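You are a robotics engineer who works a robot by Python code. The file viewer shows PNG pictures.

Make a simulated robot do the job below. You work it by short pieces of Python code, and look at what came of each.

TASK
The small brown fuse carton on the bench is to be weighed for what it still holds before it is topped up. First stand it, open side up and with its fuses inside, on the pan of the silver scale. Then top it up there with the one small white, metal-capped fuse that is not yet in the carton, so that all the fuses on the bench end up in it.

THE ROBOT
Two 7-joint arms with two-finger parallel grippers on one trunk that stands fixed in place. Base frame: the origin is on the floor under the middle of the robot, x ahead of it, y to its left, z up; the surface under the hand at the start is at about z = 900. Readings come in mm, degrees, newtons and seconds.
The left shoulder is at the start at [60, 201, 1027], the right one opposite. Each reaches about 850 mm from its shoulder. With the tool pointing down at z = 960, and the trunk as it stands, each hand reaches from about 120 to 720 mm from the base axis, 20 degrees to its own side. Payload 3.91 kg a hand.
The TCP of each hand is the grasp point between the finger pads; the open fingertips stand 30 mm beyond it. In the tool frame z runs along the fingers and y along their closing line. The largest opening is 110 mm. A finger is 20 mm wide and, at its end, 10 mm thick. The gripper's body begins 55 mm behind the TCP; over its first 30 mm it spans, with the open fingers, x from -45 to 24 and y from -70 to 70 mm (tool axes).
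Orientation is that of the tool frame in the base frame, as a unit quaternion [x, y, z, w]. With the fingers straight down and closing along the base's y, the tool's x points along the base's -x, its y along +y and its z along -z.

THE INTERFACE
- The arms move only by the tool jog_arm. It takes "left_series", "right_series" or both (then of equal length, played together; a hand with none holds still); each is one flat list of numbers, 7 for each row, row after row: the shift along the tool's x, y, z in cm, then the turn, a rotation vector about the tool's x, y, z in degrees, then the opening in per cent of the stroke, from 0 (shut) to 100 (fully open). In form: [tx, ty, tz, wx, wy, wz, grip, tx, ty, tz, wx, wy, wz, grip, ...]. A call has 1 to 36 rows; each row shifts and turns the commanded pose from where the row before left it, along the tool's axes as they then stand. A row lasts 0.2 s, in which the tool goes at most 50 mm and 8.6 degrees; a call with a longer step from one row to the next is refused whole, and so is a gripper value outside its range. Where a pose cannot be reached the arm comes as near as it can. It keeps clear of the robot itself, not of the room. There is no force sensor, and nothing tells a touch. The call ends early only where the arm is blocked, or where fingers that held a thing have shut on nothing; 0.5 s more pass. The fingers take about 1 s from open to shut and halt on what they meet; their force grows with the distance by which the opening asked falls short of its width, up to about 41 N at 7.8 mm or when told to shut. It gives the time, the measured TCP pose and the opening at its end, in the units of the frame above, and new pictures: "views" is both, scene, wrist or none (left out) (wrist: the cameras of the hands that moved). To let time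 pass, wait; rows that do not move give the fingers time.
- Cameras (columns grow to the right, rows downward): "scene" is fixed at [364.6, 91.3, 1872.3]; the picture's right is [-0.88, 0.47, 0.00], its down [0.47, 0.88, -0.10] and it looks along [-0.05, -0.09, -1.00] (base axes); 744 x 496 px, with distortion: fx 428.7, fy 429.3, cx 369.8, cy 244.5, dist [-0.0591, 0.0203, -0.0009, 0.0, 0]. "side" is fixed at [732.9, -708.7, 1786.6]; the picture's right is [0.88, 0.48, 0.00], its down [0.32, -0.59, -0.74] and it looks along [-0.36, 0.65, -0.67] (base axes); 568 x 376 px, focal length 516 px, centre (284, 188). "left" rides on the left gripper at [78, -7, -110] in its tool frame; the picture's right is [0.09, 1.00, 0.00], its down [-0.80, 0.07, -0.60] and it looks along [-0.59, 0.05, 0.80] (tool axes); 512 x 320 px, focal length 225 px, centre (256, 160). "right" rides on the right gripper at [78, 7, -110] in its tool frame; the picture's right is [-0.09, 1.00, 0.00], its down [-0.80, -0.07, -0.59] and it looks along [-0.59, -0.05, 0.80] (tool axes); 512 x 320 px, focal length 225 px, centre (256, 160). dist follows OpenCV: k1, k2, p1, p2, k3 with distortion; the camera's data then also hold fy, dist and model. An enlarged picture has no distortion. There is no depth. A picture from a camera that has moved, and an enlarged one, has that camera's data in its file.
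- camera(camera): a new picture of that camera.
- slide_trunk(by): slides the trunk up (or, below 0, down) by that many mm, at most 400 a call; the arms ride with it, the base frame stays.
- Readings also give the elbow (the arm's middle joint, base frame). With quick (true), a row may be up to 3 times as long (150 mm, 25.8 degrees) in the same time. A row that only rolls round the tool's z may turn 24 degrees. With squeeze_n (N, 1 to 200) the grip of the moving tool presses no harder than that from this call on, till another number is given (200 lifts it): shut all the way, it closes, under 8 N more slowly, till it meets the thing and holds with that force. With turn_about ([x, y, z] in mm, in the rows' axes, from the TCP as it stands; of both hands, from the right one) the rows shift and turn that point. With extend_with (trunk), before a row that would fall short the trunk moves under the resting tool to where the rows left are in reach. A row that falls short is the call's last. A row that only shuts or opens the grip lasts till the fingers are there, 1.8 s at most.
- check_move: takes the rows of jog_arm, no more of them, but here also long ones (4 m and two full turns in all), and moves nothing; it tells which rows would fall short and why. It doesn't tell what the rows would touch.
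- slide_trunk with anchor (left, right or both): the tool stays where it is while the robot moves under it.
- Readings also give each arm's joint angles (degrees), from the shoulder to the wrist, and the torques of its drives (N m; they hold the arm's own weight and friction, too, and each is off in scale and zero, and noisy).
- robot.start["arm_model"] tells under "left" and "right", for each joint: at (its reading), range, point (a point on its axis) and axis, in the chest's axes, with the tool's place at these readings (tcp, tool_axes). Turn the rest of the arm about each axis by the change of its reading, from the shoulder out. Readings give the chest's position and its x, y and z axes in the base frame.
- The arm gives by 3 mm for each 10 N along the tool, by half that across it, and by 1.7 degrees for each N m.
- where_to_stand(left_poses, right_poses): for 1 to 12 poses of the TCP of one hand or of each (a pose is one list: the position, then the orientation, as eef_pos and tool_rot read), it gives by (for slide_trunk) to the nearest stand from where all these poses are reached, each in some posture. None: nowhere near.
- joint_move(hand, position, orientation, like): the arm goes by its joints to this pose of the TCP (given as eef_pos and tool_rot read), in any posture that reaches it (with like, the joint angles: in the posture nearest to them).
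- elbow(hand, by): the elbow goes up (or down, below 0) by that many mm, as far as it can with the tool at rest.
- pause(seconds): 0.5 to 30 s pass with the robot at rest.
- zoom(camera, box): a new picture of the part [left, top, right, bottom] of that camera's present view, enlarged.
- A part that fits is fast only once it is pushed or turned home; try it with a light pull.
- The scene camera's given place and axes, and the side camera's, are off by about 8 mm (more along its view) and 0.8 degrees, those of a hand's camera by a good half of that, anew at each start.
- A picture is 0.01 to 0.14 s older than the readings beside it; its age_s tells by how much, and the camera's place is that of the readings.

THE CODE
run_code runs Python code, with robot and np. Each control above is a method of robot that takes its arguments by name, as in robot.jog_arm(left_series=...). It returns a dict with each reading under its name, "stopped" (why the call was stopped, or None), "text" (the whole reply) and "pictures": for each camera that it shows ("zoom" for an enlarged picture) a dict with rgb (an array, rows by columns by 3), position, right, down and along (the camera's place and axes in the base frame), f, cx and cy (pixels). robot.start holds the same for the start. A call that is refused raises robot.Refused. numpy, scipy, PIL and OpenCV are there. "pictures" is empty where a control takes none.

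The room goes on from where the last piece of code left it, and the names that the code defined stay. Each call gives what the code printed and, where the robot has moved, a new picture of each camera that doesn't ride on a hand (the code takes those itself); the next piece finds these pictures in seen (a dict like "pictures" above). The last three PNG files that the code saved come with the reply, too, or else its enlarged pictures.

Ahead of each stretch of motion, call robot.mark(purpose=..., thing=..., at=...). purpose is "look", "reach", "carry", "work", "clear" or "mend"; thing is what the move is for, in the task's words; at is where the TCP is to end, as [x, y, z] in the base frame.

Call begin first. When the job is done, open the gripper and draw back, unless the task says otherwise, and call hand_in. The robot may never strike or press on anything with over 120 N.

Request:
begin()

```text
The code runs in /workdir/runs/start0.
t: 0.0
left_eef_pos: [389.0, 218.2, 1197.0]
left_tool_rot: [0.0, 1.0, -0.001, -0.001]
left_grip_width: 109.9
left_joint angles: [-18.3, 5.8, 0.8, 79.9, -19.3, 100.4, 16.6]
left_joint torques: [-2.36, -6.04, 1.91, -5.87, -0.06, 0.03, 0.02]
left_elbow: [90.5, 309.0, 1346.0]
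right_eef_pos: [420.1, -147.4, 1163.3]
right_tool_rot: [0.0, 1.0, 0.0, 0.0]
right_grip_width: 110.1
right_joint angles: [-20.1, 14.6, 6.4, 79.8, -19.6, 94.7, 26.4]
right_joint torques: [-3.98, -9.66, 2.84, -4.66, -0.06, 0.04, -0.05]
right_elbow: [137.0, -285.9, 1343.4]
trunk travel left (down, up): [-471.0, 119.0]
chest position: [2.0, 0.2, 1026.2]
chest axes: [[1.0, -0.0002, -0.0014], [0.0002, 1.0, -0.0001], [0.0014, 0.0001, 1.0]]
at 0 s; pictures: scene, side
```

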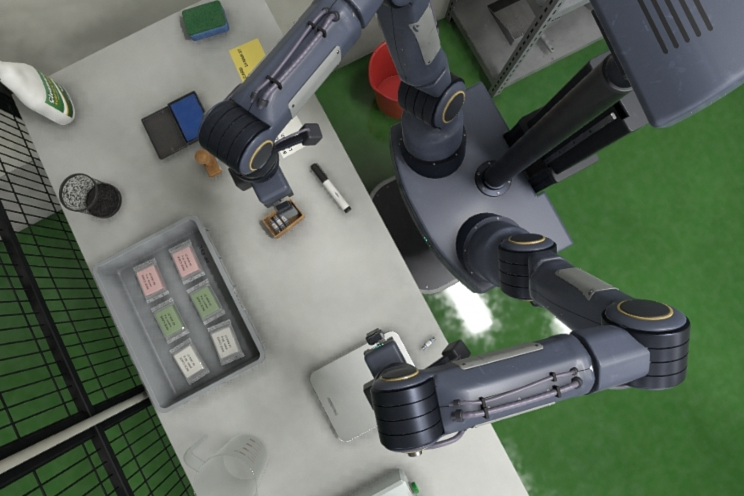

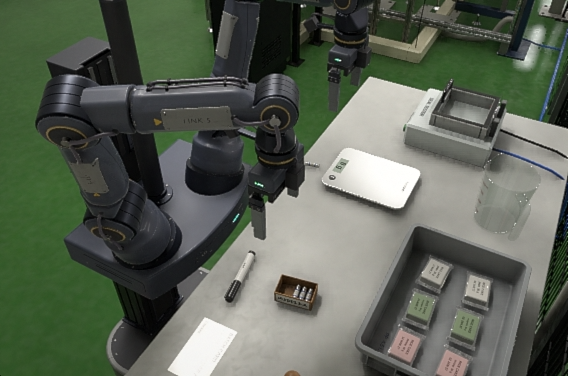

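```python
from PIL import Image
import cv2, json
print(robot.start.keys())
print(robot.start['arm_model'])
for k,v in robot.start['pictures'].items():
    print(k,{a:b for a,b in v.items() if a!='rgb'})
def save(p,name,s=1):
    im=Image.fromarray(np.asarray(p['rgb']).astype(np.uint8))
    if s!=1: im=im.resize((int(im.width*s),int(im.height*s)),Image.LANCZOS)
    im.save(name)
Z={}
def zoom(cam,box,name):
    r=robot.zoom(camera=cam,box=box); p=r['pictures']['zoom']; Z[name]=p; save(p,name+'.png')
    print(name,p['rgb'].shape,{a:b for a,b in p.items() if a!='rgb'})
    return p
zoom('scene',[242,180,322,250],'sc_c')
zoom('side',[262,260,334,324],'sd_c')
zoom('scene',[398,315,458,370],'sc_f')
```

```text
dict_keys(['stopped', 'text', 't', 'left_eef_pos', 'left_tool_rot', 'left_grip_width', 'left_joint angles', 'left_joint torques', 'left_elbow', 'right_eef_pos', 'right_tool_rot', 'right_grip_width', 'right_joint angles', 'right_joint torques', 'right_elbow', 'trunk travel left (down, up)', 'chest position', 'chest axes', 'pictures', 'arm_model'])
{'left': {'at': [-18.34, 5.83, 0.8, 79.93, -19.33, 100.43, 16.64], 'range': [[-129.0, 129.0], [-84.0, 118.0], [-147.0, 147.0], [2.0, 152.0], [-164.0, 164.0], [-115.0, 115.0], [-172.0, 172.0]], 'point': [[58.8, 146.1, -150.9], [58.6, 201.3, 0.3], [68.2, 232.8, 96.2], [90.7, 306.4, 320.0], [184.8, 278.2, 338.2], [384.6, 218.5, 377.0], [384.7, 218.5, 307.0]], 'axis': [[-0.0013, 0.3428, 0.9394], [0.3152, 0.8917, -0.3249], [-0.0951, -0.3109, -0.9457], [0.3283, 0.887, -0.3247], [-0.9419, 0.2817, -0.1828], [0.2864, 0.9581, 0.0007], [-0.0019, -0.0002, 1.0]], 'slides': [False, False, False, False, False, False, False], 'tcp': [385.0, 218.5, 172.0], 'tool_axes': [[-1.0, 0.0001, -0.0019], [0.0001, 1.0, 0.0002], [0.0019, 0.0002, -1.0]]},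 'right': {'at': [-20.15, 14.65, 6.43, 79.78, -19.56, 94.65, 26.44], 'range': [[-129.0, 129.0], [-84.0, 118.0], [-147.0, 147.0], [2.0, 152.0], [-164.0, 164.0], [-115.0, 115.0], [-172.0, 172.0]], 'point': [[58.8, -146.4, -150.9], [58.6, -201.6, 0.3], [82.5, -226.9, 95.5], [138.4, -286.1, 317.7], [227.4, -241.8, 325.9], [416.8, -147.6, 343.5], [416.9, -147.6, 273.5]], 'axis': [[0.0013, 0.343, -0.9393], [-0.3449, 0.8818, 0.3216], [0.2361, -0.2501, 0.939], [-0.4444, 0.8315, 0.3332], [0.8923, 0.4437, 0.0828], [-0.4452, 0.8954, -0.0004], [0.0017, 0.0004, -1.0]], 'slides': [False, False, False, False, False, False, False], 'tcp': [417.1, -147.6, 138.5], 'tool_axes': [[-1.0, 0.0, -0.0017], [0.0, 1.0, 0.0004], [0.0017, 0.0004, -1.0]]}}
scene {'position': array([ 364.6,   91.3, 1872.3]), 'right': array([-0.8826,  0.4701,  0.    ]), 'down': array([ 0.4678,  0.8784, -0.0978]), 'along': array([-0.046 , -0.0863, -0.9952]), 'f': 428.7, 'cx': 369.8, 'cy': 244.5, 'fy': 429.3, 'dist': array([-0.0591,  0.0203, -0.0009,  0.    ,  0.    ]), 'model': 'radial', 'age_s': 0.074}
right {'position': array([ 342.2, -140.7, 1274.7]), 'right': array([8.91e-02, 9.96e-01, 1.00e-04]), 'down': array([ 0.8025, -0.0718,  0.5922]), 'along': array([ 0.5899, -0.0528, -0.8058]), 'f': 225.2, 'cx': 256.0, 'cy': 160.0, 'age_s': 0.022}
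left {'position': array([ 311.2,  212.8, 1307.7]), 'right': array([-8.90e-02,  9.96e-01, -2.00e-04]), 'down': array([0.8006, 0.0716, 0.595 ]), 'along': array([ 0.5926,  0.0528, -0.8038]), 'f': 225.2, 'cx': 256.0, 'cy': 160.0, 'age_s': 0.02}
side {'position': array([ 732.9, -708.7, 1786.6]), 'right': array([0.8762, 0.4819, 0.    ]), 'down': array([ 0.3234, -0.5881, -0.7413]), 'along': array([-0.3572,  0.6495, -0.6712]), 'f': 516.5, 'cx': 284.0, 'cy': 188.0, 'age_s': 0.083}
sc_c (500, 744, 3) {'position': array([ 364.6,   91.3, 1872.3]), 'right': array([-0.8826,  0.4701,  0.    ]), 'down': array([ 0.4678,  0.8784, -0.0978]), 'along': array([-0.046 , -0.0863, -0.9952]), 'f': 3049.9, 'cx': 999.5, 'cy': 460.7, 'age_s': 0.074}
sd_c (376, 568, 3) {'position': array([ 732.9, -708.7, 1786.6]), 'right': array([0.8762, 0.4819, 0.    ]), 'down': array([ 0.3234, -0.5881, -0.7413]), 'along': array([-0.3572,  0.6495, -0.6712]), 'f': 3034.6, 'cx': 201.8, 'cy': -423.0, 'age_s': 0.083}
sc_f (500, 744, 3) {'position': array([ 364.6,   91.3, 1872.3]), 'right': array([-0.8826,  0.4701,  0.    ]), 'down': array([ 0.4678,  0.8784, -0.0978]), 'along': array([-0.046 , -0.0863, -0.9952]), 'f': 3841.5, 'cx': -153.2, 'cy': -632.5, 'age_s': 0.074}
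at 0 s; pictures: sc_c.png, sd_c.png, sc_f.png
```

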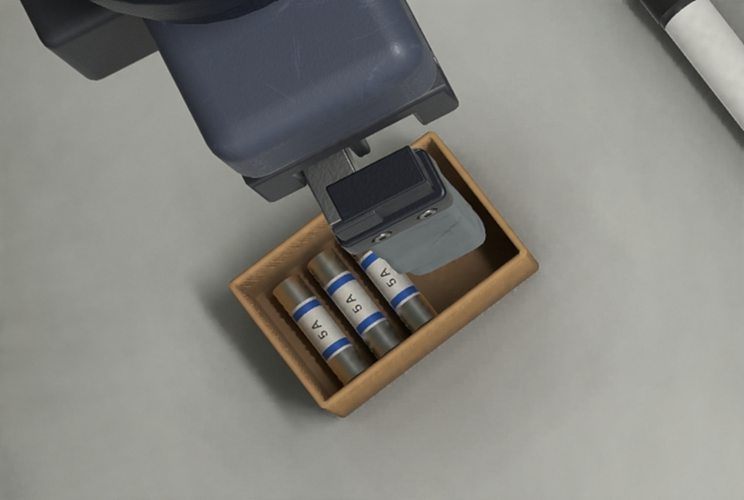

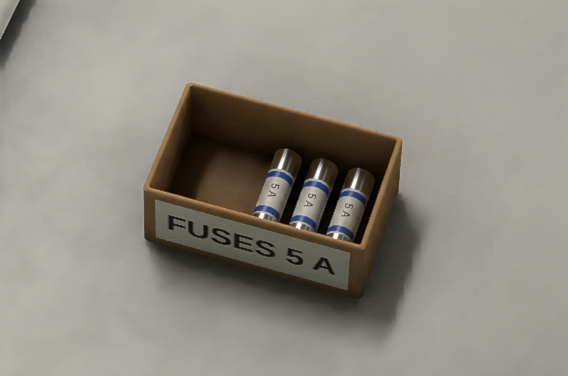

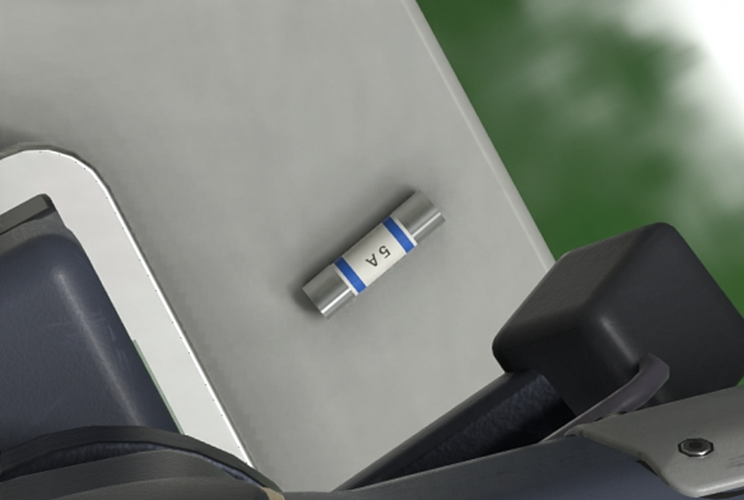

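```python
zoom('side',[295,135,430,225],'sd_s')
L0=robot.camera(camera='left')['pictures']['left']; R0=robot.camera(camera='right')['pictures']['right']
save(L0,'L0.png',2); save(R0,'R0.png',2)
```

```text
sd_s (376, 568, 3) {'position': array([ 732.9, -708.7, 1786.6]), 'right': array([0.8762, 0.4819, 0.    ]), 'down': array([ 0.3234, -0.5881, -0.7413]), 'along': array([-0.3572,  0.6495, -0.6712]), 'f': 2157.9, 'cx': -44.0, 'cy': 221.4, 'age_s': 0.083}
at 0 s; pictures: sd_s.png, L0.png, R0.png
```

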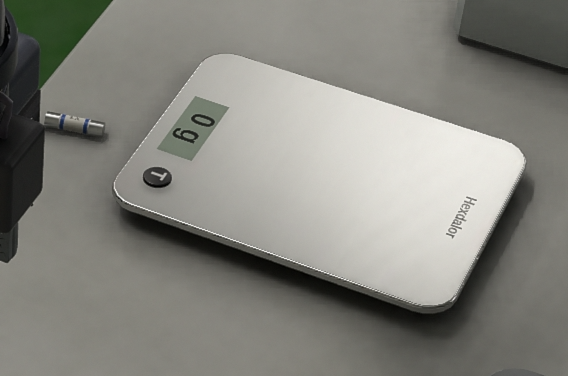

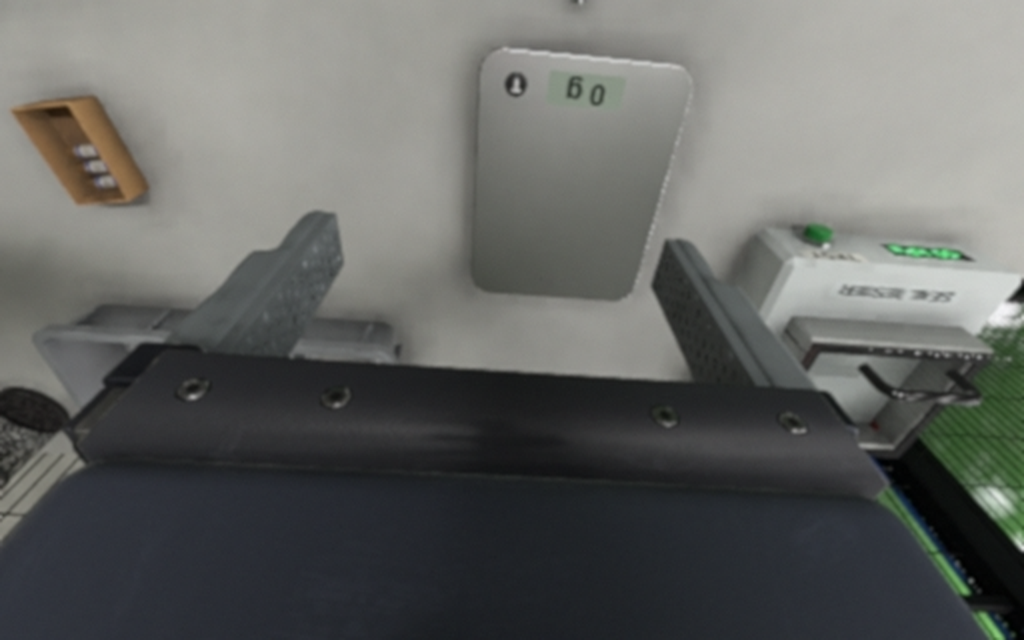

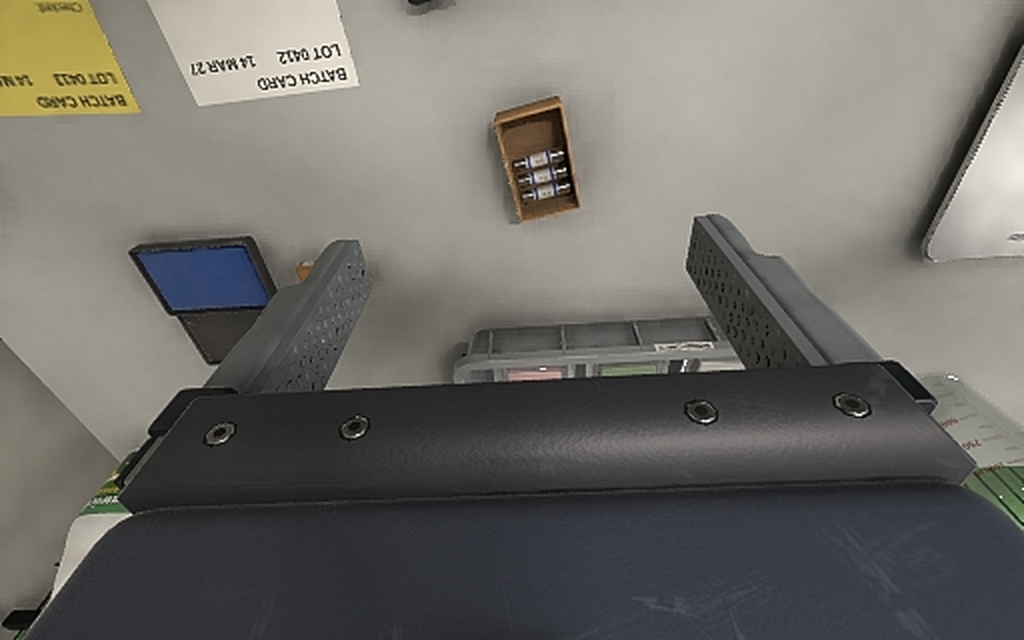

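```python
zoom('right',[225,40,315,120],'r_c')
zoom('left',[0,35,90,115],'l_c')
zoom('left',[200,0,380,160],'l_s')
```

```text
r_c (320, 512, 3) {'position': array([ 342.2, -140.7, 1274.7]), 'right': array([8.91e-02, 9.96e-01, 1.00e-04]), 'down': array([ 0.8025, -0.0718,  0.5922]), 'along': array([ 0.5899, -0.0528, -0.8058]), 'f': 901.0, 'cx': 200.0, 'cy': 480.0, 'age_s': 0.022}
l_c (320, 512, 3) {'position': array([ 311.2,  212.8, 1307.7]), 'right': array([-8.90e-02,  9.96e-01, -2.00e-04]), 'down': array([0.8006, 0.0716, 0.595 ]), 'along': array([ 0.5926,  0.0528, -0.8038]), 'f': 901.0, 'cx': 1024.0, 'cy': 500.0, 'age_s': 0.02}
l_s (320, 512, 3) {'position': array([ 311.2,  212.8, 1307.7]), 'right': array([-8.90e-02,  9.96e-01, -2.00e-04]), 'down': array([0.8006, 0.0716, 0.595 ]), 'along': array([ 0.5926,  0.0528, -0.8038]), 'f': 450.5, 'cx': 188.0, 'cy': 320.0, 'age_s': 0.02}
at 0 s; pictures: r_c.png, l_c.png, l_s.png
```

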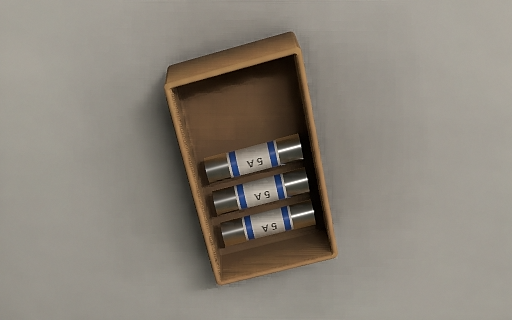

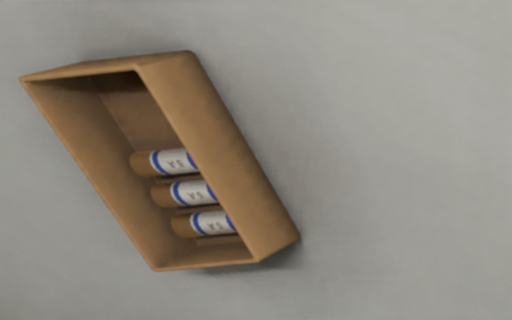

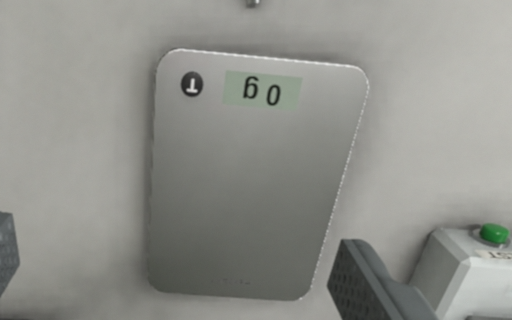

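```python
def ray(p,u,v):
    x=(u-p['cx'])/p['f']; y=(v-p['cy'])/p.get('fy',p['f'])
    if 'dist' in p and p['dist'] is not None:
        K=np.array([[p['f'],0,p['cx']],[0,p.get('fy',p['f']),p['cy']],[0,0,1]])
        x,y=cv2.undistortPoints(np.array([[[u,v]]],float),K,np.array(p['dist']))[0,0]
    d=np.array(p['right'])*x+np.array(p['down'])*y+np.array(p['along'])
    return np.array(p['position'],float),d/np.linalg.norm(d)
def onz(p,u,v,z):
    o,d=ray(p,u,v); return o+d*(z-o[2])/d[2]
def tri(obs):
    A=np.zeros((3,3));b=np.zeros(3);rs=[]
    for p,u,v in obs:
        o,d=ray(p,u,v); M=np.eye(3)-np.outer(d,d); A+=M;b+=M@o; rs.append((o,M))
    X=np.linalg.solve(A,b)
    return X,[round(float(np.linalg.norm(M@(X-o))),1) for o,M in rs]
def proj(p,X):
    d=np.array(X,float)-p['position']; z=d@p['along']
    return np.array([p['cx']+p['f']*(d@p['right'])/z,p['cy']+p.get('fy',p['f'])*(d@p['down'])/z])
np.set_printoptions(precision=1,suppress=True)
# rim corners: A near-right(-x,-y), B near-left (-x,+y), C far-left, D far-right
C={'A':{'r_c':(165,85),'l_c':(20,78),'sd_c':(145,189)},
   'B':{'r_c':(300,47),'l_c':(138,64),'sd_c':(189,83),'sc_c':(538,265)},
   'C':{'r_c':(338,256),'l_c':(256,261),'sd_c':(403,138),'sc_c':(322,406)},
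   'D':{'r_c':(218,286),'l_c':(154,270),'sd_c':(364,248),'sc_c':(229,286)}}
C['A']['sc_c']=(431,131); C['B']['sc_c']=(528,250)
for k,o in C.items():
    print(k,tri([(Z[n],*uv) for n,uv in o.items()]), 'hands',tri([(Z[n],*o[n]) for n in('r_c','l_c')]),'fixed',tri([(Z[n],*o[n]) for n in('sd_c','sc_c')]))
    for n,uv in o.items(): print('   ',n,onz(Z[n],*uv,930))
print('bottom B',tri([(Z['r_c'],293,31),(Z['l_c'],191,51),(Z['sc_c'],539,267)]))
print('bottom C',tri([(Z['l_c'],300,237),(Z['sc_c'],343,418)]))
print('bottom A',tri([(Z['r_c'],168,66),(Z['sd_c'],145,238)]))
print('T',tri([(Z['l_s'],192,84),(Z['sd_s'],157,176)]))
for a,b in [((225,70),(157,149)),((302,77),(195,96)),((296,111),(230,107)),((223,104),(193,161))]:
    print('disp',tri([(Z['l_s'],*a),(Z['sd_s'],*b)]))
print('fuse',tri([(Z['sc_f'],374,255),(Z['sd_s'],75,124)]))
print('fuse end',tri([(Z['sc_f'],314,303),(Z['sd_s'],105,129),(Z['l_s'],253,6)]))
```

```text
A (array([ 420. , -163.7,  934.9]), [4.8, 0.8, 7.9, 9.3]) hands (array([ 417.9, -159.6,  938. ]), [1.5, 1.5]) fixed (array([ 421.9, -167. ,  939.7]), [7.9, 7.9])
    r_c [ 418.1 -160.1  930. ]
    l_c [ 421.8 -167.8  930. ]
    sd_c [ 411. -164.  930.]
    sc_c [ 429.6 -166.   930. ]
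B (array([ 410.9, -116.1,  935.3]), [4.6, 0.8, 8.0, 8.8]) hands (array([ 409.2, -112.2,  938.6]), [1.0, 1.0]) fixed (array([ 412.6, -119.6,  938.9]), [7.7, 7.7])
    r_c [ 409.9 -111.5  930. ]
    l_c [ 412.5 -119.8  930. ]
    sd_c [ 402.1 -116.6  930. ]
    sc_c [ 420.  -118.1  930. ]
C (array([ 488. , -102.5,  936.6]), [4.3, 0.8, 7.8, 9.9]) hands (array([485.1, -99.3, 939.4]), [0.7, 0.7]) fixed (array([ 489.9, -105.8,  941.1]), [8.3, 8.3])
    r_c [488.3 -98.2 930. ]
    l_c [ 490.4 -107.4  930. ]
    sd_c [ 479.3 -101.7  930. ]
    sc_c [ 499.  -104.6  930. ]
D (array([ 496.8, -149.9,  935.3]), [3.5, 1.0, 8.0, 9.9]) hands (array([ 494.6, -147. ,  936.7]), [0.6, 0.6]) fixed (array([ 498.4, -152.7,  940.7]), [8.4, 8.4])
    r_c [ 496.9 -147.1  930. ]
    l_c [ 498.6 -153.7  930. ]
    sd_c [ 487.9 -149.5  930. ]
    sc_c [ 507.6 -151.9  930. ]
bottom B (array([ 413.5, -114.4,  908.7]), [5.5, 2.3, 7.4])
bottom C (array([ 495.1, -106.3,  899.3]), [4.5, 4.5])
bottom A (array([ 414.2, -162.3,  903.3]), [4.0, 4.0])
T (array([366.3, 219.1, 928.3]), [3.9, 3.9])
disp (array([355.2, 242.8, 927.6]), [3.7, 3.7])
disp (array([354.7, 300.4, 928.9]), [3.6, 3.6])
disp (array([378.2, 301.4, 928.8]), [3.6, 3.6])
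disp (array([378.6, 244.5, 926.5]), [3.6, 3.6])
fuse (array([299.7, 257.2, 914.3]), [10.4, 10.4])
fuse end (array([318.5, 260.2, 915.7]), [10.1, 9.8, 0.4])
at 0 s; pictures: none, as the robot has not moved
```

```python
zoom('right',[90,105,210,205],'r_f1')
zoom('right',[330,95,450,195],'r_f2')
zoom('side',[225,150,315,245],'sd_g')
for n in ('r_f1','r_f2','sd_g'): save(Z[n],n+'.png',2)
```

```text
r_f1 (320, 512, 3) {'position': array([ 342.2, -140.7, 1274.7]), 'right': array([0.1, 1. , 0. ]), 'down': array([ 0.8, -0.1,  0.6]), 'along': array([ 0.6, -0.1, -0.8]), 'f': 720.8, 'cx': 595.2, 'cy': 176.0, 'age_s': 0.022}
r_f2 (320, 512, 3) {'position': array([ 342.2, -140.7, 1274.7]), 'right': array([0.1, 1. , 0. ]), 'down': array([ 0.8, -0.1,  0.6]), 'along': array([ 0.6, -0.1, -0.8]), 'f': 720.8, 'cx': -172.8, 'cy': 208.0, 'age_s': 0.022}
sd_g (376, 568, 3) {'position': array([ 732.9, -708.7, 1786.6]), 'right': array([0.9, 0.5, 0. ]), 'down': array([ 0.3, -0.6, -0.7]), 'along': array([-0.4,  0.6, -0.7]), 'f': 2044.4, 'cx': 339.4, 'cy': 150.4, 'age_s': 0.083}
at 0 s; pictures: r_f1.png, r_f2.png, sd_g.png
```

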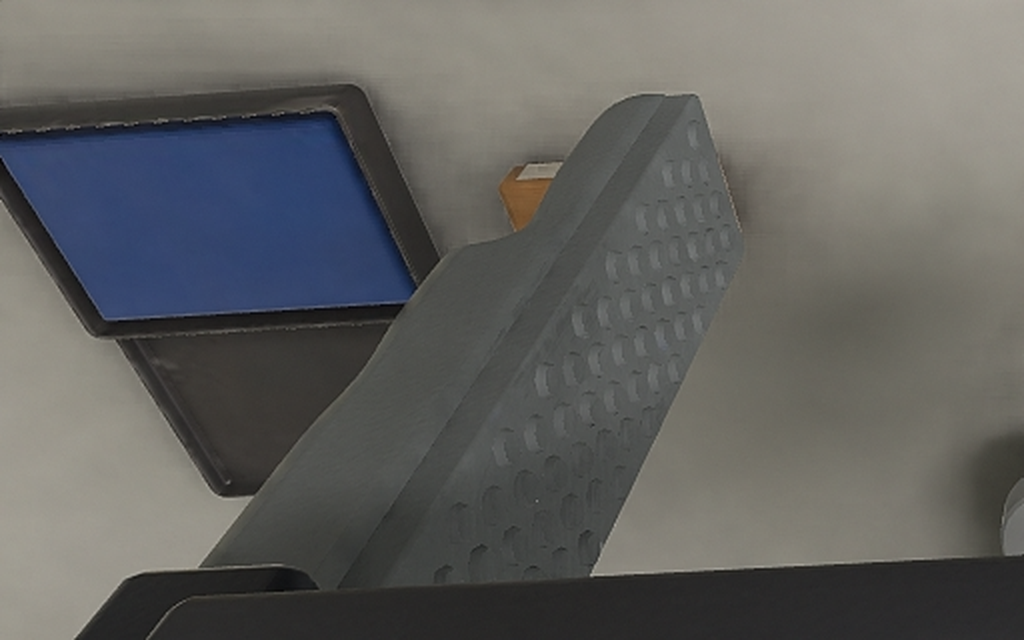

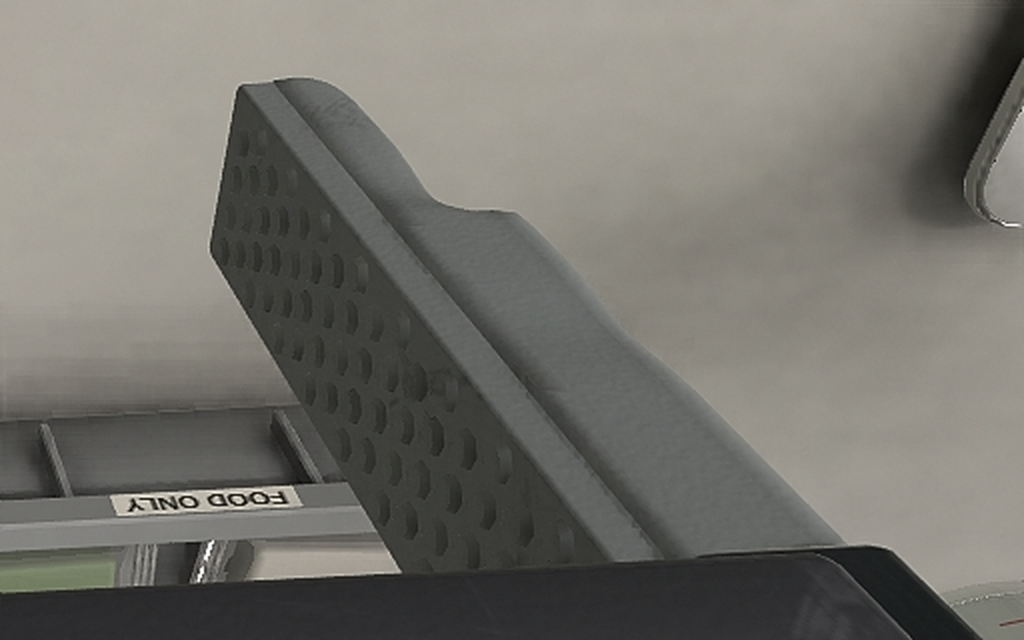

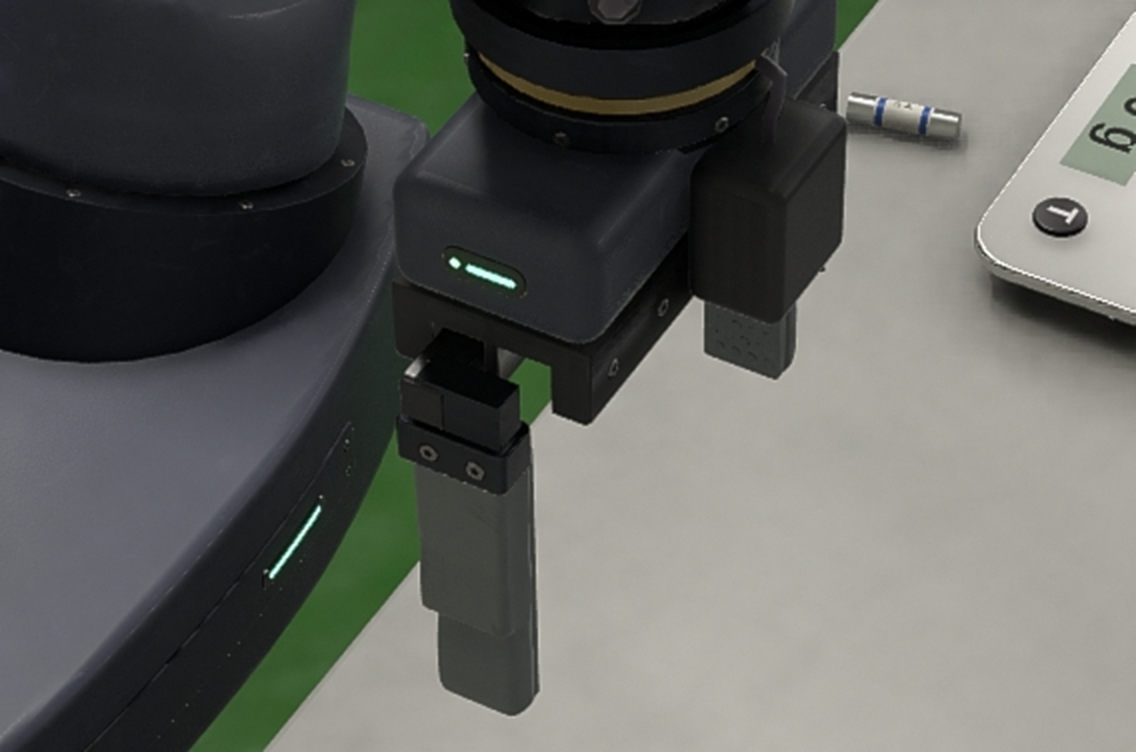

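```python
from scipy.spatial.transform import Rotation as Rot
st=robot.start
def pose(r,h): return np.array(r[h+'_eef_pos'],float),Rot.from_quat(r[h+'_tool_rot']).as_matrix()
def toolray(p,u,v,P,R):
    o,d=ray(p,u,v); return R.T@(o-P),R.T@d
P,R=pose(st,'right')
for n,pts in {'r_f1':[(697,95),(662,96),(625,98),(590,128),(525,229),(465,247),(360,375),(202,565),(385,585)],'r_f2':[(238,86),(275,82),(315,79),(355,103),(438,203),(515,213),(625,335),(843,543),(612,560)]}.items():
    for u,v in pts:
        o,d=toolray(Z[n],u/2,v/2,P,R); print(n,o+d*(10-o[0])/d[0])
for n,(u,v) in {'r_f1':(746,252),'r_f2':(210,250)}.items():
    o,d=toolray(Z[n],u/2,v/2,P,R); print(n,'far',o+d*(-10-o[0])/d[0])
zoom('left',[80,95,200,195],'l_f1')
zoom('left',[310,105,430,205],'l_f2')
zoom('side',[300,40,400,120],'sd_g2')
for n in ('l_f1','l_f2','sd_g2'): save(Z[n],n+'.png',2)
```

```text
r_f1 [ 10.  -55.4  37.2]
r_f1 [ 10.  -59.6  37.7]
r_f1 [ 10. -64.  38.]
r_f1 [ 10.  -65.7  31. ]
r_f1 [ 10.  -64.9   9.7]
r_f1 [ 10.  -69.9   7.1]
r_f1 [ 10.  -70.6 -13.3]
r_f1 [ 10.  -71.6 -36.1]
r_f1 [ 10.  -56.2 -39.4]
r_f2 [10.  63.  33.1]
r_f2 [10.  67.  33.4]
r_f2 [10.  71.1 33.3]
r_f2 [10.  72.8 26.8]
r_f2 [10.  71.9  5.3]
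r_f2 [10.  77.4  2.5]
r_f2 [ 10.   76.5 -17.2]
r_f2 [ 10.   77.2 -41.7]
r_f2 [ 10.   62.7 -41.9]
r_f1 far [-10.  -54.9  35.5]
r_f2 far [-10.   62.8  33. ]
l_f1 (320, 512, 3) {'position': array([ 311.2,  212.8, 1307.7]), 'right': array([-0.1,  1. , -0. ]), 'down': array([0.8, 0.1, 0.6]), 'along': array([ 0.6,  0.1, -0.8]), 'f': 720.8, 'cx': 627.2, 'cy': 208.0, 'age_s': 0.02}
l_f2 (320, 512, 3) {'position': array([ 311.2,  212.8, 1307.7]), 'right': array([-0.1,  1. , -0. ]), 'down': array([0.8, 0.1, 0.6]), 'along': array([ 0.6,  0.1, -0.8]), 'f': 720.8, 'cx': -108.8, 'cy': 176.0, 'age_s': 0.02}
sd_g2 (376, 568, 3) {'position': array([ 732.9, -708.7, 1786.6]), 'right': array([0.9, 0.5, 0. ]), 'down': array([ 0.3, -0.6, -0.7]), 'along': array([-0.4,  0.6, -0.7]), 'f': 2427.7, 'cx': -26.2, 'cy': 695.6, 'age_s': 0.083}
at 0 s; pictures: l_f1.png, l_f2.png, sd_g2.png
```

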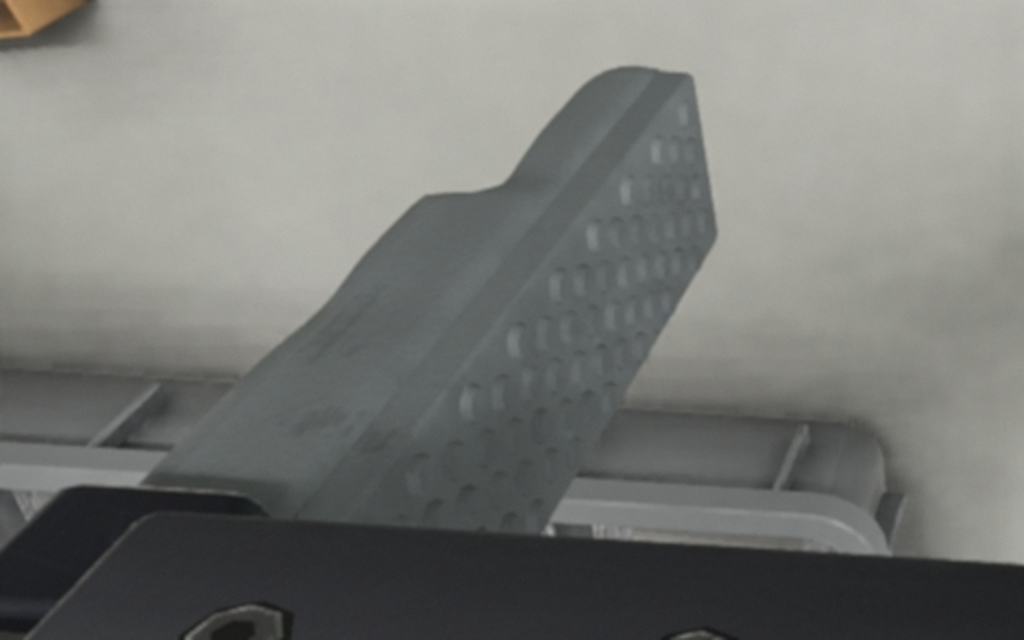

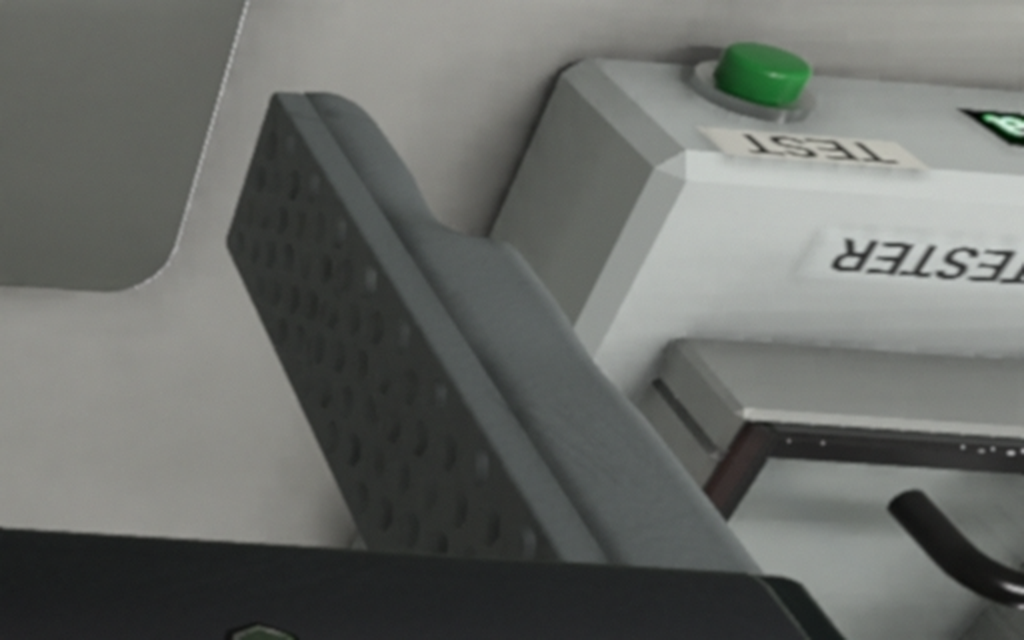

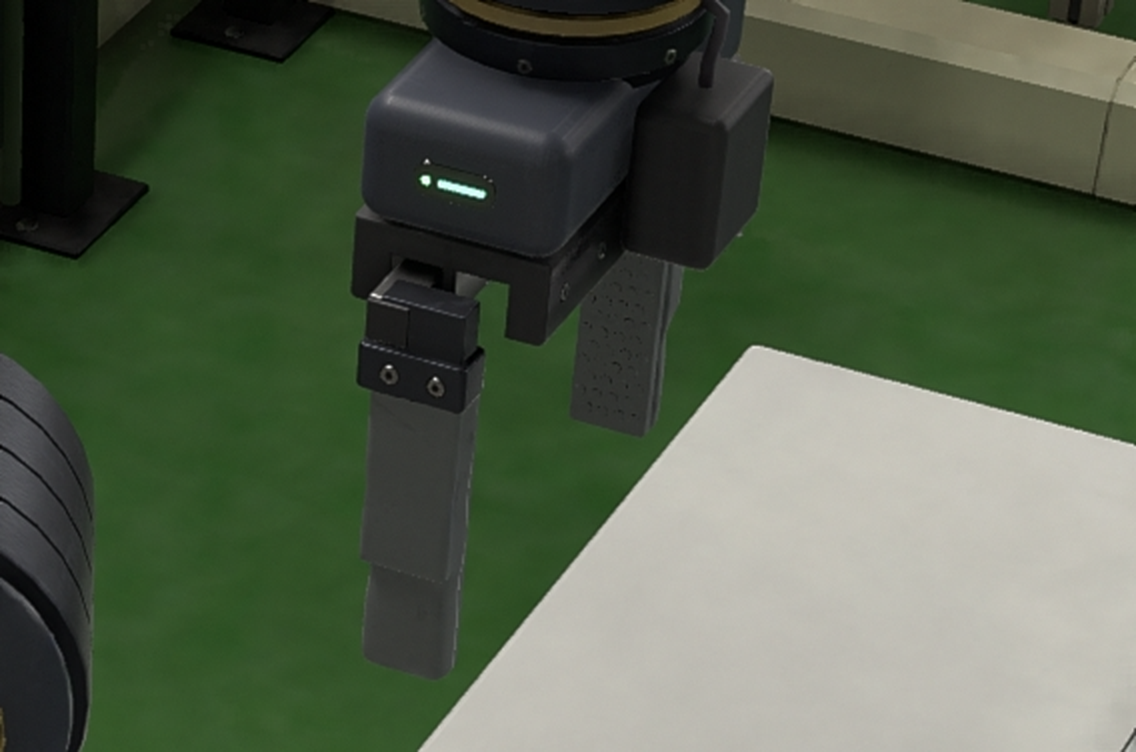

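```python
from scipy.optimize import least_squares
CAMS=['sc','sd','l','r']
CAL={c:np.zeros(6) for c in CAMS}
def camof(n): return n.split('_')[0]
def corr(p,c):
    M=np.array([p['right'],p['down'],p['along']],float).T
    U,_,Vt=np.linalg.svd(M); M=U@Vt
    M2=M@Rot.from_rotvec(np.radians(c[3:])).as_matrix()
    q={k:v for k,v in p.items() if k!='rgb'}
    q['position']=np.array(p['position'])+M@c[:3]; q['right'],q['down'],q['along']=M2.T
    return q
def cz(n): return corr(Z[n],CAL[camof(n)])
OBS=[]  # (pic, point name or xyz, u, v, sigma px)
for k,o in C.items():
    for n,uv in o.items(): OBS.append((n,'c0'+k,*uv,2.0))
OBS+=[('r_c','c0Bb',293,31,3),('l_c','c0Bb',191,51,3),('l_c','c0Cb',300,237,3),('sc_c','c0Cb',343,418,3),('sc_c','c0Bb',539,267,3),('r_c','c0Ab',168,66,3),('sd_c','c0Ab',145,238,3)]
OBS+=[('l_s','T',192,84,1),('sd_s','T',157,176,1.5)]
for i,(a,b) in enumerate([((225,70),(157,149)),((302,77),(195,96)),((296,111),(230,107)),((223,104),(193,161))]):
    OBS+=[('l_s','d%d'%i,*a,1),('sd_s','d%d'%i,*b,1.2)]
OBS+=[('sc_f','fuse',374,255,2),('sd_s','fuse',75,124,1.5)]
Pr,Rr=pose(st,'right'); Pl,Rl=pose(st,'left')
tp=lambda P,R,x,y,z=30: P+R@np.array([x,y,z])
OBS+=[('r_f1',tp(Pr,Rr,10,-55),697/2,94/2,1.5),('r_f1',tp(Pr,Rr,-10,-55),746/2,252/2,1.5),('r_f2',tp(Pr,Rr,10,55),238/2,85/2,1.5),('r_f2',tp(Pr,Rr,-10,55),210/2,250/2,1.5)]
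OBS+=[('l_f1',tp(Pl,Rl,10,-55),692/2,73/2,1.5),('l_f1',tp(Pl,Rl,-10,-55),718/2,236/2,1.5),('l_f2',tp(Pl,Rl,10,55),274/2,92/2,1.5),('l_f2',tp(Pl,Rl,-10,55),226/2,243/2,1.5)]
OBS+=[('sd_g',tp(Pr,Rr,10,55),704/2,352/2,2),('sd_g',tp(Pr,Rr,-10,55),778/2,380/2,2),('sd_g2',tp(Pl,Rl,10,55),570/2,416/2,2),('sd_g2',tp(Pl,Rl,-10,55),644/2,437/2,2)]
PT={}
def ba(verbose=True):
    names=sorted({o[1] for o in OBS if isinstance(o[1],str)})
    x0=[CAL[c] for c in CAMS]+[tri([(cz(o[0]),o[2],o[3]) for o in OBS if isinstance(o[1],str) and o[1]==n])[0] for n in names]
    x0=np.concatenate(x0)
    def f(x):
        cal={c:x[6*i:6*i+6] for i,c in enumerate(CAMS)}
        pts={n:x[24+3*i:27+3*i] for i,n in enumerate(names)}
        cs={n:corr(Z[n],cal[camof(n)]) for n in {o[0] for o in OBS}}
        r=[(proj(cs[n],pts[X] if isinstance(X,str) else X)-[u,v])/s for n,X,u,v,s in OBS]
        for c in CAMS:
            k=1 if c in('sc','sd') else .55
            r.append(cal[c]/(k*np.array([5,5,8,.5,.5,.5])))
        return np.concatenate(r)
    s=least_squares(f,x0)
    cov=np.linalg.inv(s.jac.T@s.jac); sd=np.sqrt(np.diag(cov))
    for i,c in enumerate(CAMS):
        CAL[c]=s.x[6*i:6*i+6]
        if verbose: print(c,np.round(CAL[c],2).tolist())
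    for i,n in enumerate(names):
        PT[n]=s.x[24+3*i:27+3*i]
        if verbose: print(n,PT[n],'+-',sd[24+3*i:27+3*i])
    r=s.fun[:2*len(OBS)].reshape(-1,2)
    print('rms',np.sqrt((r**2).mean()),[(OBS[i][0],OBS[i][1],r[i]) for i in range(len(OBS)) if np.abs(r[i]).max()>2])
ba()
```

```text
sc [1.14, -1.02, 6.62, 0.17, 0.22, -0.17]
sd [0.03, 2.42, -5.78, -0.17, 0.53, -0.04]
l [2.28, 2.66, 3.33, 0.01, -0.18, 0.24]
r [-3.72, 1.0, 7.22, -0.2, -0.04, -0.57]
T [374.8 223.4 919.8] +- [0.9 1.  2.1]
c0A [ 423.4 -165.8  928.9] +- [0.8 0.8 1.8]
c0Ab [ 422.9 -165.7  900. ] +- [1.1 1.2 2.7]
c0B [ 414.4 -118.1  928.7] +- [0.8 0.8 1.7]
c0Bb [ 414.7 -118.   901.2] +- [1.  1.1 2.5]
c0C [ 491.9 -104.4  930.2] +- [0.9 0.8 1.6]
c0Cb [ 491.7 -103.7  902. ] +- [1.3 1.6 3.5]
c0D [ 500.6 -151.8  929.4] +- [1.  0.9 1.7]
d0 [363.6 247.7 918.8] +- [0.9 1.1 2.1]
d1 [363.2 307.  919. ] +- [0.9 1.4 2.4]
d2 [387.3 307.8 918.9] +- [1.  1.4 2.3]
d3 [387.4 249.3 917.6] +- [0.9 1.1 2.1]
fuse [301.7 260.6 904.8] +- [1.7 3.  3.6]
rms 0.4582570902659261 []
at 0 s; pictures: none, as the robot has not moved
```

```python
for uv in [(156,75),(146,272),(175,48),(355,65),(369,88),(311,288),(295,300),(165,293)]:
    print('scale',onz(cz('l_s'),*uv,919))
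a=onz(cz('sc_f'),314,303,905);b=onz(cz('sc_f'),433,205,905)
print('fuse',a,b,np.linalg.norm(a-b),np.degrees(np.arctan2(*(a-b)[1::-1])))
print('dia',np.linalg.norm(onz(cz('sc_f'),302,289,905)-onz(cz('sc_f'),326,318,905)))
cc=np.mean([PT['c0'+k] for k in 'ABCD'],0); ax=PT['c0D']+PT['c0C']-PT['c0A']-PT['c0B']; yaw=np.degrees(np.arctan2(ax[1],ax[0])); print(cc,yaw)
ay=PT['c0B']+PT['c0C']-PT['c0A']-PT['c0D']; print(np.degrees(np.arctan2(ay[1],ay[0]))-90)
Rc=Rot.from_euler('z',yaw,degrees=True).as_matrix()
for uv in [(205,171),(301,146),(214,203),(309,180),(222,234),(315,212)]:
    print('in',Rc.T@(onz(cz('r_c'),*uv,907)-cc))
for uv in [(171,88),(295,53),(333,254),(221,282)]:
    print('inner rim',Rc.T@(onz(cz('r_c'),*uv,929)-cc))
def Rdown(yaw): return Rot.from_euler('z',yaw,degrees=True).as_matrix()@np.diag([-1.,1,-1])
def q(yaw): return Rot.from_matrix(Rdown(yaw)).as_quat().tolist()
for y in (0,45,90):
    print(y,robot.where_to_stand(right_poses=[[457.6,-135,938]+q(10),[465,280,957]+q(y),[465,280,1030]+q(y)],left_poses=[[302,260,931]+q(12),[465,260,955]+q(y-90),[300,420,1040]+q(0)])['text'])
zoom('scene',[0,0,744,496],'sc_all')
```

```text
scale [371.2 195.5 919. ]
scale [545.4 192.9 919. ]
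scale [352.3 208.8 919. ]
scale [351.9 344.8 919. ]
scale [366.3 360.4 919. ]
scale [550.1 360.6 919. ]
scale [565.9 347.7 919. ]
scale [568.6 213.  919. ]
fuse [320.4 263.8 905. ] [283.2 256.8 905. ] 37.8772234589237 10.730310887621636
dia 9.085143698007872
[ 457.5 -135.   929.3] 10.170400056967454
10.518727732543326
in [  0.4 -19.9 -22.3]
in [  0.5  19.  -22.3]
in [ 13.8 -19.6 -22.3]
in [ 14.4  19.5 -22.3]
in [ 27.3 -19.7 -22.3]
in [ 28.   19.5 -22.3]
inner rim [-37.8 -22.4  -0.3]
inner rim [-37.8  22.5  -0.3]
inner rim [38.1 22.7 -0.3]
inner rim [ 38.4 -23.1  -0.3]
0 by: None
45 by: None
90 by: None
sc_all (500, 744, 3) {'position': array([ 364.6,   91.3, 1872.3]), 'right': array([-0.9,  0.5,  0. ]), 'down': array([ 0.5,  0.9, -0.1]), 'along': array([-0. , -0.1, -1. ]), 'f': 410.3, 'cx': 369.7, 'cy': 245.8, 'age_s': 0.074}
at 0 s; pictures: scene, side, sc_all.png
```

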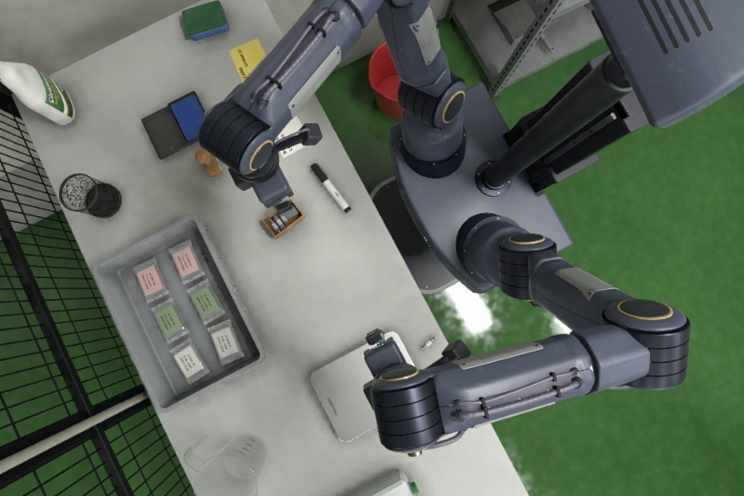

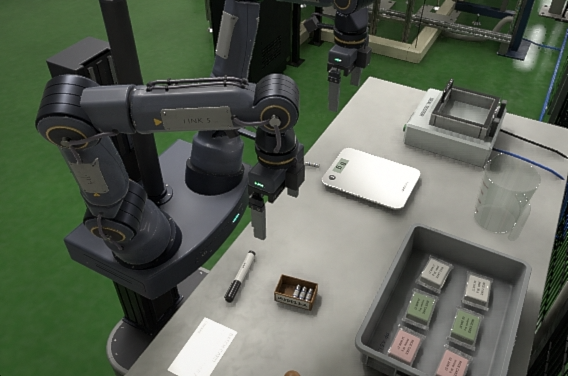

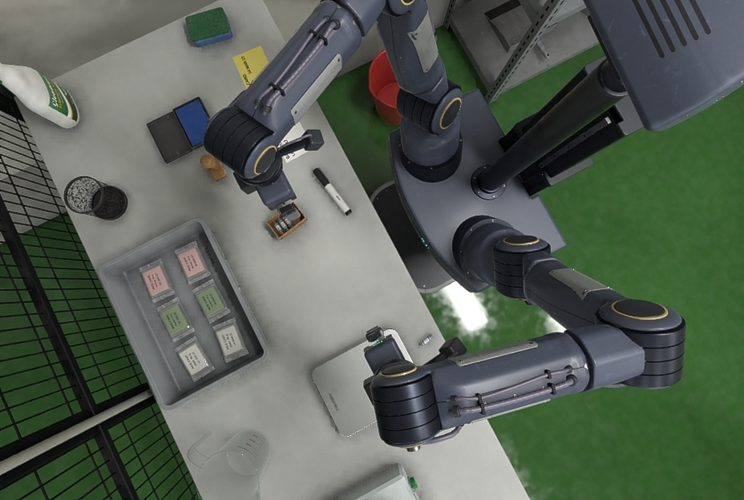

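```python
from scipy.spatial.transform import Slerp
from math import comb
def ease(n):
    t=np.arange(1,n+1)/n; return t*t*(3-2*t)
def bez(pts,s):
    pts=np.array(pts,float); k=len(pts)-1; t=np.linspace(0,1,600)
    B=sum(comb(k,i)*((1-t)**(k-i)*t**i)[:,None]*pts[i] for i in range(k+1))
    L=np.r_[0,np.cumsum(np.linalg.norm(np.diff(B,axis=0),axis=1))]
    if L[-1]<1e-9: return np.repeat(pts[:1],len(s),0)
    return np.stack([np.interp(s*L[-1],L,B[:,j]) for j in range(3)],1)
def rows(P0,R0,Ps,Rs,gs):
    out=[]
    for P,R,g in zip(Ps,Rs,gs):
        d=R0.T@(P-P0)/10; w=np.degrees(Rot.from_matrix(R0.T@R).as_rotvec())
        assert np.linalg.norm(d)<=5 and np.linalg.norm(w)<=8.6,(d,w)
        out+=[*map(float,d),*map(float,w),float(np.clip(g/1.1,0,100))]; P0,R0=P,R
    return out
def path(P0,R0,ctrl,R1,g0,g1,n):
    s=ease(n); Ps=bez([P0]+list(ctrl),s)
    Rs=Slerp([0,1],Rot.from_matrix([R0,R1]))(s).as_matrix()
    return rows(P0,R0,Ps,Rs,g0+(g1-g0)*s)
print(robot.where_to_stand(left_poses=[[461,-134,935]+q(10),[468,277,954]+q(0),[302,260,931]+q(11),[448,277,955]+q(90),[448,277,1080]+q(90)])['text'])
G=cc+Rc@np.array([4,0,0]); print(G)
ls=path(Pl,Rl,[[430,0,1190],[G[0],G[1],1130],[G[0],G[1],995]],Rdown(10.3),110,76,16)
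rs=path(Pr,Rr,[[400,-370,1163]],Rr,110,110,11)+[0,0,0,0,0,0,100]*5
print(robot.check_move(left_series=ls,right_series=rs)['text'])
```

```text
by: 100.0
[ 461.5 -134.3  929.3]
every row is in reach
at 0 s; pictures: scene, side
```

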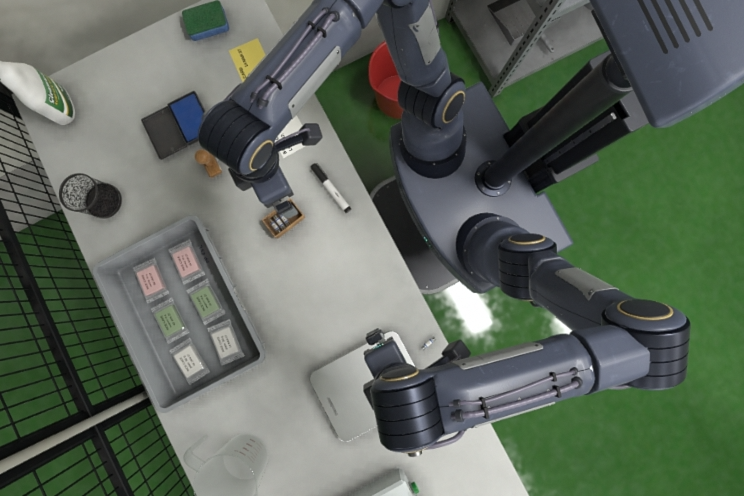

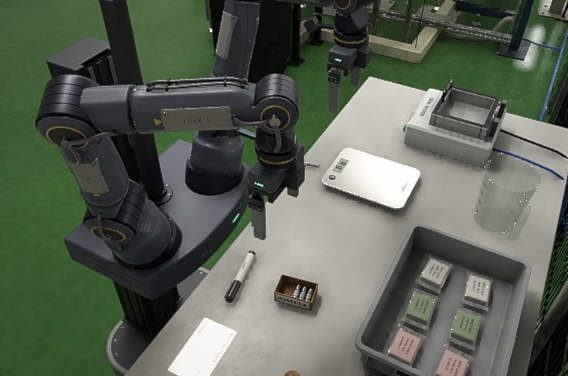

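```python
for p,y in [([461,-134,935],10),([468,277,954],0),([302,260,931],11),([448,277,955],90),([448,277,955],-90),([448,277,955],0),([448,277,1080],90)]:
    print(p,y,robot.where_to_stand(left_poses=[p+q(y)])['text'])
def longrows(P0,R0,wps):
    out=[]
    for P,R in wps:
        P=np.array(P,float); d=R0.T@(P-P0)/10; w=np.degrees(Rot.from_matrix(R0.T@R).as_rotvec()); out+=[*map(float,d),*map(float,w),70]; P0,R0=P,R
    return out
W=[([430,50,1170],Rdown(5)),([461,-134,995],Rdown(10)),([461,-134,935],Rdown(10)),([461,-134,1000],Rdown(10)),([468,277,1000],Rdown(0)),([468,277,954],Rdown(0)),([468,277,1010],Rdown(0)),([302,260,1000],Rdown(11)),([302,260,931],Rdown(11)),([302,260,1000],Rdown(11)),([448,277,1010],Rdown(90)),([448,277,955],Rdown(90)),([448,277,1080],Rdown(90))]
lr=longrows(Pl,Rl,W); rr=longrows(Pr,Rr,[([400,-370,1163],Rr)]*len(W))
print(robot.check_move(left_series=lr,right_series=rr)['text'])
```

```text
[461, -134, 935] 10 by: 100.0
[468, 277, 954] 0 by: 0.0
[302, 260, 931] 11 by: 0.0
[448, 277, 955] 90 by: 0.0
[448, 277, 955] -90 by: 0.0
[448, 277, 955] 0 by: 0.0
[448, 277, 1080] 90 by: 0.0
every row is in reach
at 0 s; pictures: scene, side
```

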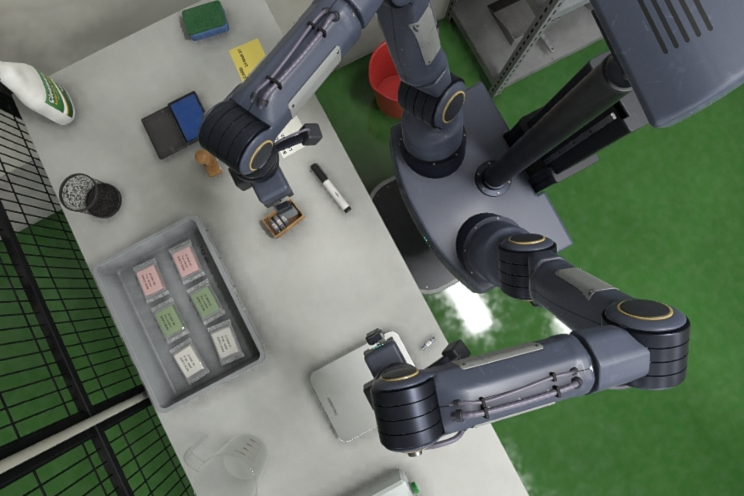

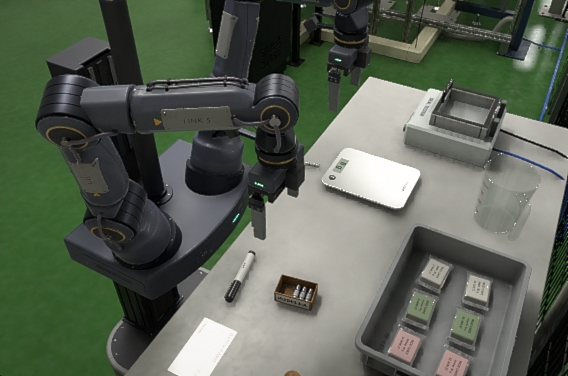

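```python
robot.mark(purpose="reach",thing="small brown fuse carton",at=[float(G[0]),float(G[1]),935.])
r=robot.jog_arm(left_series=ls,right_series=rs,views='wrist')
print(r['text'])
def zoom(cam,box,name,s=1):
    p=robot.zoom(camera=cam,box=[int(b) for b in box])['pictures']['zoom']; Z[name]=p; save(p,name+'.png',s); return p
Z['l_1']=r['pictures']['left']; save(Z['l_1'],'l_1.png',2)
zoom('left',[180,0,350,120],'l_1z',2)
for k in 'ABCD': print(k,2*proj(cz('l_1z'),PT['c0'+k]))
```

```text
t: 4.2
left_eef_pos: [460.6, -133.3, 996.9]
left_tool_rot: [-0.088, 0.996, 0.003, -0.001]
left_grip_width: 76.8
left_joint angles: [-40.6, 53.8, 5.1, 64.9, -19.1, 76.7, 61.1]
left_joint torques: [-4.49, -16.34, 1.75, -5.82, -0.01, 0.02, 0.02]
left_elbow: [265.9, 103.8, 1272.4]
right_eef_pos: [399.2, -370.6, 1164.8]
right_tool_rot: [0.0, 1.0, 0.0, 0.0]
right_grip_width: 110.1
right_joint angles: [0.7, 5.4, -6.7, 76.6, -19.4, 95.1, -9.5]
right_joint torques: [-3.9, -9.27, 2.92, -4.43, -0.11, 0.08, -0.05]
right_elbow: [91.2, -316.4, 1344.1]
left joints allow a turn about the tool's z of: [250.0, -150.0]
right joints allow a turn about the tool's z of: [180.0, -160.0]
trunk travel left (down, up): [-471.0, 119.0]
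chest position: [1.1, -1.2, 1026.1]
chest axes: [[1.0, 0.0, -0.0016], [0.0, 1.0, 0.0011], [0.0016, -0.0011, 1.0]]
A [282.7 254.9]
B [644.  282.4]
C [567.1 776.9]
D [287.9 757.3]
at 4 s; pictures: scene, side, l_1.png, l_1z.png
```

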